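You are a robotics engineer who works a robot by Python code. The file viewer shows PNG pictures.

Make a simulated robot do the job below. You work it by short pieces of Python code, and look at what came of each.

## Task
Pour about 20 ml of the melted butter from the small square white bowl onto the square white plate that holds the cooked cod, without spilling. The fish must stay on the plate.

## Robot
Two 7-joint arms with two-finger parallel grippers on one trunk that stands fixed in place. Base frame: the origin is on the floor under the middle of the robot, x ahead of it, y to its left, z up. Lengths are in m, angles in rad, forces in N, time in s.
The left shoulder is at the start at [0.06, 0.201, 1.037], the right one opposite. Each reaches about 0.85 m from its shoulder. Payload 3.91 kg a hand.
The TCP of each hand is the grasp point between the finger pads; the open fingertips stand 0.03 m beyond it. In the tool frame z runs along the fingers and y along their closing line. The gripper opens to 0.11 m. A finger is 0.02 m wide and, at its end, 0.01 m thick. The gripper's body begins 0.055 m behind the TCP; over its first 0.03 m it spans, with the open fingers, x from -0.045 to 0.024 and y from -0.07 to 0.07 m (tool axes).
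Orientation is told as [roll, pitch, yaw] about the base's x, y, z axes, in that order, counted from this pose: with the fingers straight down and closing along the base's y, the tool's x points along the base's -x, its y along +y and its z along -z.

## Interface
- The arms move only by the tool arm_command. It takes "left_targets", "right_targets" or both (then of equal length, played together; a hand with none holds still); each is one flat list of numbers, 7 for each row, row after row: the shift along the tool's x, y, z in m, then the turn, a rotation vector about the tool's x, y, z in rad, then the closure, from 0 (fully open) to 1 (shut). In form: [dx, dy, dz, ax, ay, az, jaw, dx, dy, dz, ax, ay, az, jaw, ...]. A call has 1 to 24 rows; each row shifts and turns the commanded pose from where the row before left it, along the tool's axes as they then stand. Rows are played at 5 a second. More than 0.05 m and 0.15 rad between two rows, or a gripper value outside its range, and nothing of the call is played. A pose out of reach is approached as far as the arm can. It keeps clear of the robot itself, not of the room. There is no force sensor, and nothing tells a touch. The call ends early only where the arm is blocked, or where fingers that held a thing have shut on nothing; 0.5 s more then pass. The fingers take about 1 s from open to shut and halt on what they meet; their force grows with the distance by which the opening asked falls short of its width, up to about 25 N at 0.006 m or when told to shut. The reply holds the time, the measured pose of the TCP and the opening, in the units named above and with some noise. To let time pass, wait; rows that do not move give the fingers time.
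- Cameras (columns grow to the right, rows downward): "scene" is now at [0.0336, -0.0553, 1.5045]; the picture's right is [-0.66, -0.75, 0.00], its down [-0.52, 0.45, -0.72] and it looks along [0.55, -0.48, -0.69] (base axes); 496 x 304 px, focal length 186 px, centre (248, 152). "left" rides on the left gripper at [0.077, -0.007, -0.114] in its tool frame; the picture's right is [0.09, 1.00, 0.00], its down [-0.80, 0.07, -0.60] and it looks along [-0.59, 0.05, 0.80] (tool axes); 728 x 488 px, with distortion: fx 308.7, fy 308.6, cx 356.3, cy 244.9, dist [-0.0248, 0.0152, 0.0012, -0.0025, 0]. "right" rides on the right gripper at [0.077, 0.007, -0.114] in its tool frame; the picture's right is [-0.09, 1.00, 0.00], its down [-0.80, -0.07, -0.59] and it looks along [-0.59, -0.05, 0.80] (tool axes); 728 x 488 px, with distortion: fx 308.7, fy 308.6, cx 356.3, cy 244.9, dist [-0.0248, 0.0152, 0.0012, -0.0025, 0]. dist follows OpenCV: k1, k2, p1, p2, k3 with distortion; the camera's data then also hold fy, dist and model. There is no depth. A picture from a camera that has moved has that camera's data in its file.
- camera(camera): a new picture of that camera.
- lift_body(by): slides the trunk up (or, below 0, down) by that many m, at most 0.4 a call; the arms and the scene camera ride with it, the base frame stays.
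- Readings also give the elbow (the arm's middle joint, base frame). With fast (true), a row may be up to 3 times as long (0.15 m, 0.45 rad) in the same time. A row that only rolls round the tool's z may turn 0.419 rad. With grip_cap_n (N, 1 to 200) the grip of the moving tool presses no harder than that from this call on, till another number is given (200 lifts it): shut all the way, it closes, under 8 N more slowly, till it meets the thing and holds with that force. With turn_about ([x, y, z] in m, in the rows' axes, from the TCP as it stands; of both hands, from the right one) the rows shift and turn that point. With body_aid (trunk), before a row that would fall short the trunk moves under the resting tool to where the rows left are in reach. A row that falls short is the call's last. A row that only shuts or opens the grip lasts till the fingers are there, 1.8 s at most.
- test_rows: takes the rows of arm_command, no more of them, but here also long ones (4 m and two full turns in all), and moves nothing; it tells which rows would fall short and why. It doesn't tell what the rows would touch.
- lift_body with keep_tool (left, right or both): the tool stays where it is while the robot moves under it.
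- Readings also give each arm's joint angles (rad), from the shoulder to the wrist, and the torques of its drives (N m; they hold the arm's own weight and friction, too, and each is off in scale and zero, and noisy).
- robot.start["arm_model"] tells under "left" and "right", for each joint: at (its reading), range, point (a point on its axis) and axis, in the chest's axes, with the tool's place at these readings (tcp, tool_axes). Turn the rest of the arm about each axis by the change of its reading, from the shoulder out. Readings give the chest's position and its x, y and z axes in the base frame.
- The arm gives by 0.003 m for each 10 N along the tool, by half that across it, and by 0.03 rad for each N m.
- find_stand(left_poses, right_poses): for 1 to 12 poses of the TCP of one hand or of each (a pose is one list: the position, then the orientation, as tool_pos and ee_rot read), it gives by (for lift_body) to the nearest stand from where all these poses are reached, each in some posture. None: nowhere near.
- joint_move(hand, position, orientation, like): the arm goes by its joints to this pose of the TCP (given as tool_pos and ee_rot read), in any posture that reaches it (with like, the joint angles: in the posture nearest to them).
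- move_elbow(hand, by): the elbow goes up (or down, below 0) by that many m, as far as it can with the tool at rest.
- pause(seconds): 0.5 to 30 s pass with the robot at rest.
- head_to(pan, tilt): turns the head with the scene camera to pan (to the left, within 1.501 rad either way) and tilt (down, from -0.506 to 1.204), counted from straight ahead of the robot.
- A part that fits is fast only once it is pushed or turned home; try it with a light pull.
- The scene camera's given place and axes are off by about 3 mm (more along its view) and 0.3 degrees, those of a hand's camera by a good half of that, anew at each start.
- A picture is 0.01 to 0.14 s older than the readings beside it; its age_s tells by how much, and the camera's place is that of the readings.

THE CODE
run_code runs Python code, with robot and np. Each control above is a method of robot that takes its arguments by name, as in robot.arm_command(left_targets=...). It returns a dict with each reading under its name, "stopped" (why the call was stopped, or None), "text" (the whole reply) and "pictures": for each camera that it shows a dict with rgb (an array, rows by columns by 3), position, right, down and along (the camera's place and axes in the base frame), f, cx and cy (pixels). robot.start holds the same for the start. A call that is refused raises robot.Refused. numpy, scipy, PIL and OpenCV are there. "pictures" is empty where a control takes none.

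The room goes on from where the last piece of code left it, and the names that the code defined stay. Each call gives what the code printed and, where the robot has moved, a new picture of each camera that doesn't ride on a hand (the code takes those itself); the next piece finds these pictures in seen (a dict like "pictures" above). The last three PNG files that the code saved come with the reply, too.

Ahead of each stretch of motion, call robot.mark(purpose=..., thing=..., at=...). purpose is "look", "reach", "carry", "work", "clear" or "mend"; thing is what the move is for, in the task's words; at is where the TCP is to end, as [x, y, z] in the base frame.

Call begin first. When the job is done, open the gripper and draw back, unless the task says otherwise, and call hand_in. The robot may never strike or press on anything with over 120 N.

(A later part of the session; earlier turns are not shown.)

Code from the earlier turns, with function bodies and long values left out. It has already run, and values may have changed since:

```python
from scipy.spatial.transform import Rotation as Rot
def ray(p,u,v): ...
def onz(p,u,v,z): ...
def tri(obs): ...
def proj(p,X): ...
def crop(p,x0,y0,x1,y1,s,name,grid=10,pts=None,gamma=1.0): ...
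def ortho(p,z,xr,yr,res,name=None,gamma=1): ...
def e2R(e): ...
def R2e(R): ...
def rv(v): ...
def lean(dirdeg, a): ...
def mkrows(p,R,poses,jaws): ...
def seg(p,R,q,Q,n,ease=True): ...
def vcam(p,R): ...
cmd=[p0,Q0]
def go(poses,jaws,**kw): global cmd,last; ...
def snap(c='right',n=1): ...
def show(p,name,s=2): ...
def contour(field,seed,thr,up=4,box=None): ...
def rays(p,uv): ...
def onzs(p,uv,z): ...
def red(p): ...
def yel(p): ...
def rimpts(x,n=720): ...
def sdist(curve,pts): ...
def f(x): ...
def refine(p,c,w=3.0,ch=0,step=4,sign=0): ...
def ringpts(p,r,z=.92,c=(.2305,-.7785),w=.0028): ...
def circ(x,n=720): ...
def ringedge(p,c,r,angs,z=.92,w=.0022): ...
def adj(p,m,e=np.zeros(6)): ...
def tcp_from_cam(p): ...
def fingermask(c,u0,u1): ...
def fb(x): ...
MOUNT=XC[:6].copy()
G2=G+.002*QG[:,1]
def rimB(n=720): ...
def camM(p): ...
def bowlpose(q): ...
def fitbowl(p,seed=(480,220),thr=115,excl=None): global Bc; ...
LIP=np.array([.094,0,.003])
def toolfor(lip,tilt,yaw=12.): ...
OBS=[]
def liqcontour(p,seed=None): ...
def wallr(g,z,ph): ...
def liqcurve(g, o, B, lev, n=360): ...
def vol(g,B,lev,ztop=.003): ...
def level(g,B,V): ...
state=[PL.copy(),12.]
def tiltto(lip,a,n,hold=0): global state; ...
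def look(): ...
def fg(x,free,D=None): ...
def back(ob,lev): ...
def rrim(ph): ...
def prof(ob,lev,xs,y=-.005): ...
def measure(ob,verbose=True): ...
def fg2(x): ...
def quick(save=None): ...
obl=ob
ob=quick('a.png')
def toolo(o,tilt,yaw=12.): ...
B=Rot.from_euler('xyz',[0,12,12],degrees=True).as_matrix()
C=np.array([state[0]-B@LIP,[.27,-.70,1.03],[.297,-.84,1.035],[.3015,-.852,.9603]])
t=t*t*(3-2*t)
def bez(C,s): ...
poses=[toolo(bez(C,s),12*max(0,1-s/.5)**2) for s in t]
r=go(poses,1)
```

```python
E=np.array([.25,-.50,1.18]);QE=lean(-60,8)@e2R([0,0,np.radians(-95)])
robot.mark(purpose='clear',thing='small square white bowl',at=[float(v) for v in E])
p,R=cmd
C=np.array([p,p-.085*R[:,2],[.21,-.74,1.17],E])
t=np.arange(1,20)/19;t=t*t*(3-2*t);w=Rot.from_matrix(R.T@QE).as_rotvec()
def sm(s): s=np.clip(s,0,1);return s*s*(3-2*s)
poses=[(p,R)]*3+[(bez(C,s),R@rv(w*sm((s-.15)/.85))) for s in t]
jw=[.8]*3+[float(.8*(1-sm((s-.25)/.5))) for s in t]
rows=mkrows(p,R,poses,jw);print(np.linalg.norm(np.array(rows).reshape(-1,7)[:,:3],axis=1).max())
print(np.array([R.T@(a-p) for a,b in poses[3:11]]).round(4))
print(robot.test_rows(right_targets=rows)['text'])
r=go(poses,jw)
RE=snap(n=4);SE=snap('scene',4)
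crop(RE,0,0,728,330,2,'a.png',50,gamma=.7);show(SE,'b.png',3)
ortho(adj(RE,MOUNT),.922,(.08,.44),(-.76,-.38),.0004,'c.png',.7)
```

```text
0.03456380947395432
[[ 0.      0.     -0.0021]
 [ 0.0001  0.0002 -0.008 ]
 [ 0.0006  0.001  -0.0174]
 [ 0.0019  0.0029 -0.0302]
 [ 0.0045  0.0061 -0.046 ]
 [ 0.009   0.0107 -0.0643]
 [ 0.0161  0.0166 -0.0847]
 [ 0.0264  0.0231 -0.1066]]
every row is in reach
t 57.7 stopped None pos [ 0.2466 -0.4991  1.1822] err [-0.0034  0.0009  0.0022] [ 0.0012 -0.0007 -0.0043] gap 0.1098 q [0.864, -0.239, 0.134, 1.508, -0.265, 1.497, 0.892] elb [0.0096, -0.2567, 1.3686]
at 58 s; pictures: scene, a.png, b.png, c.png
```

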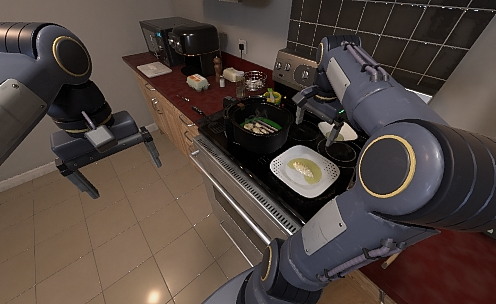

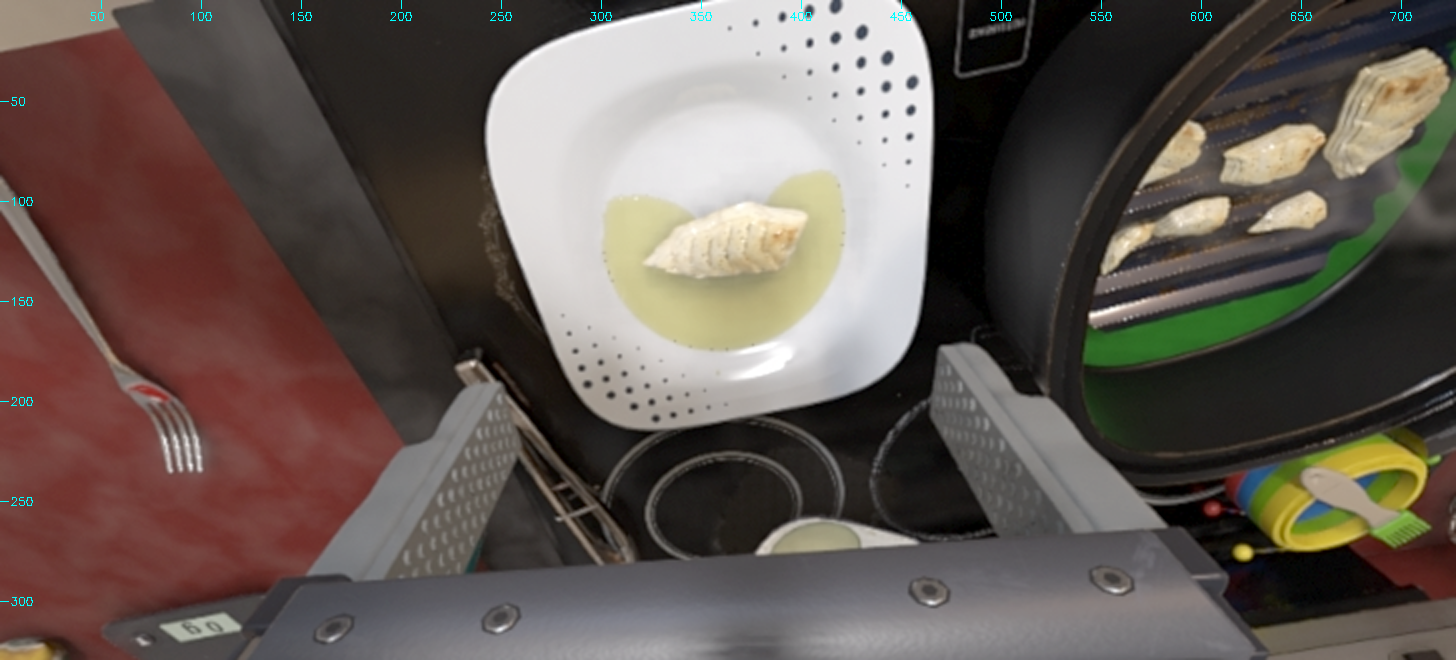

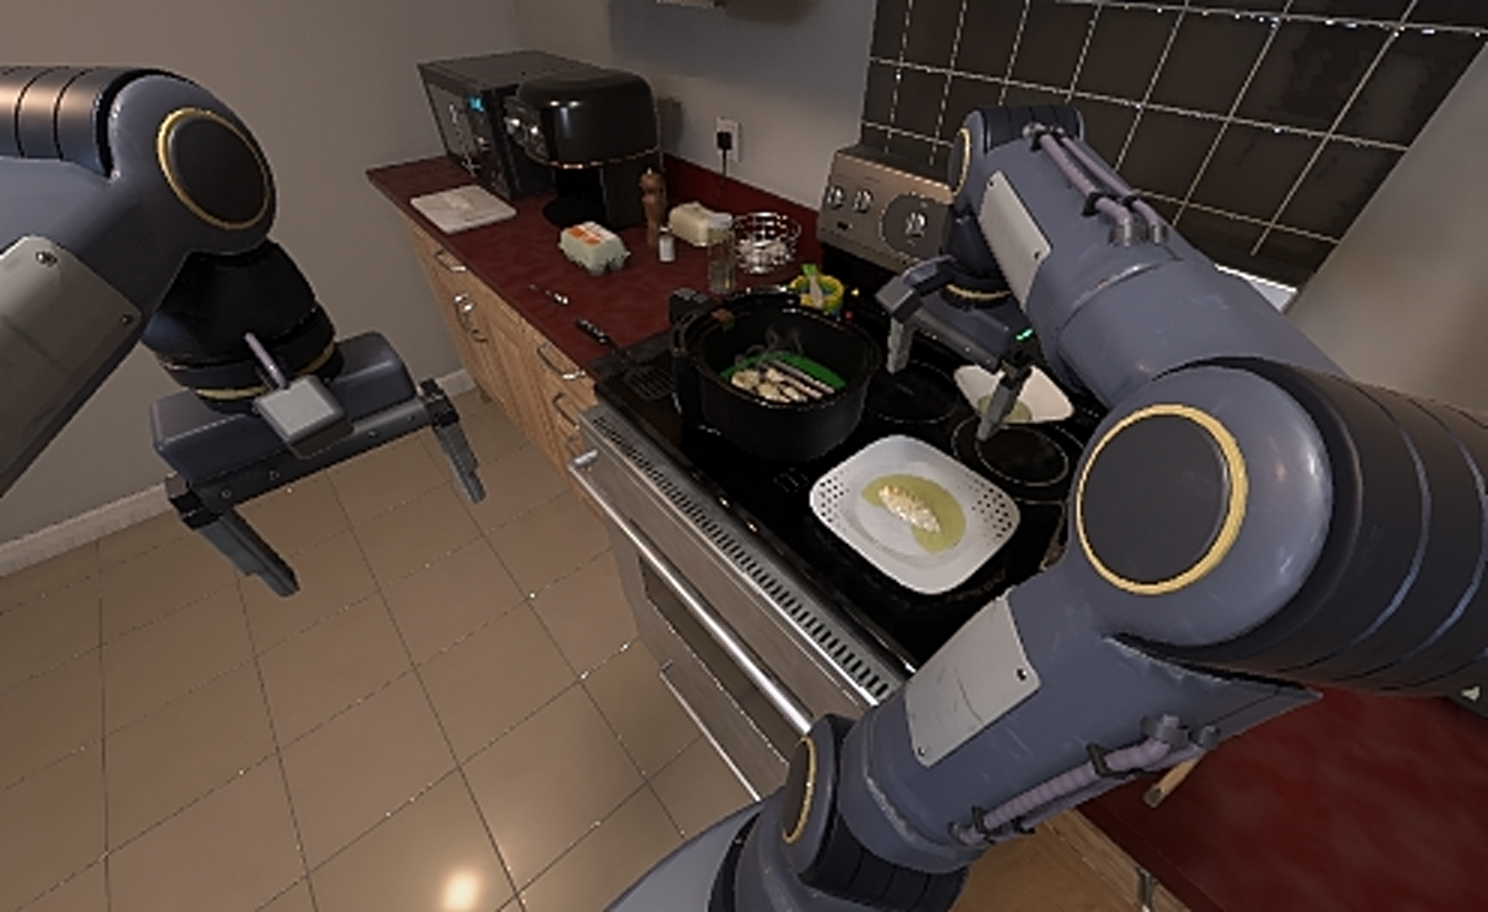

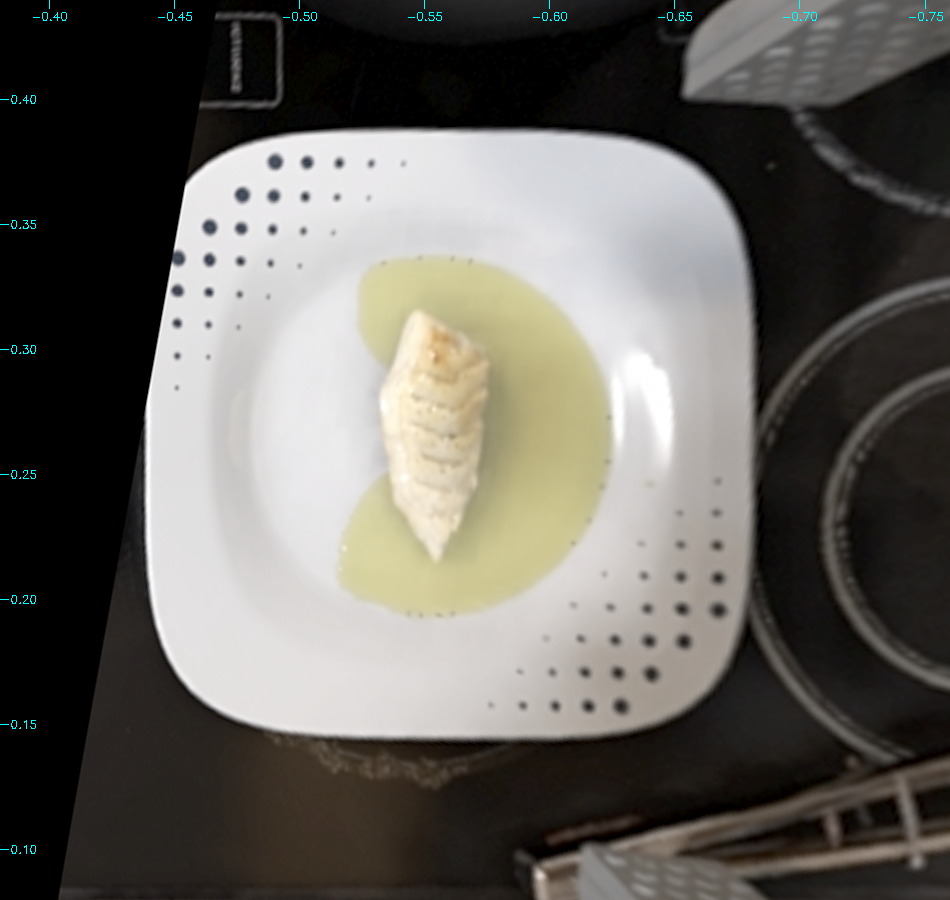

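Request:
hand_in()

```text
Handed in.
```

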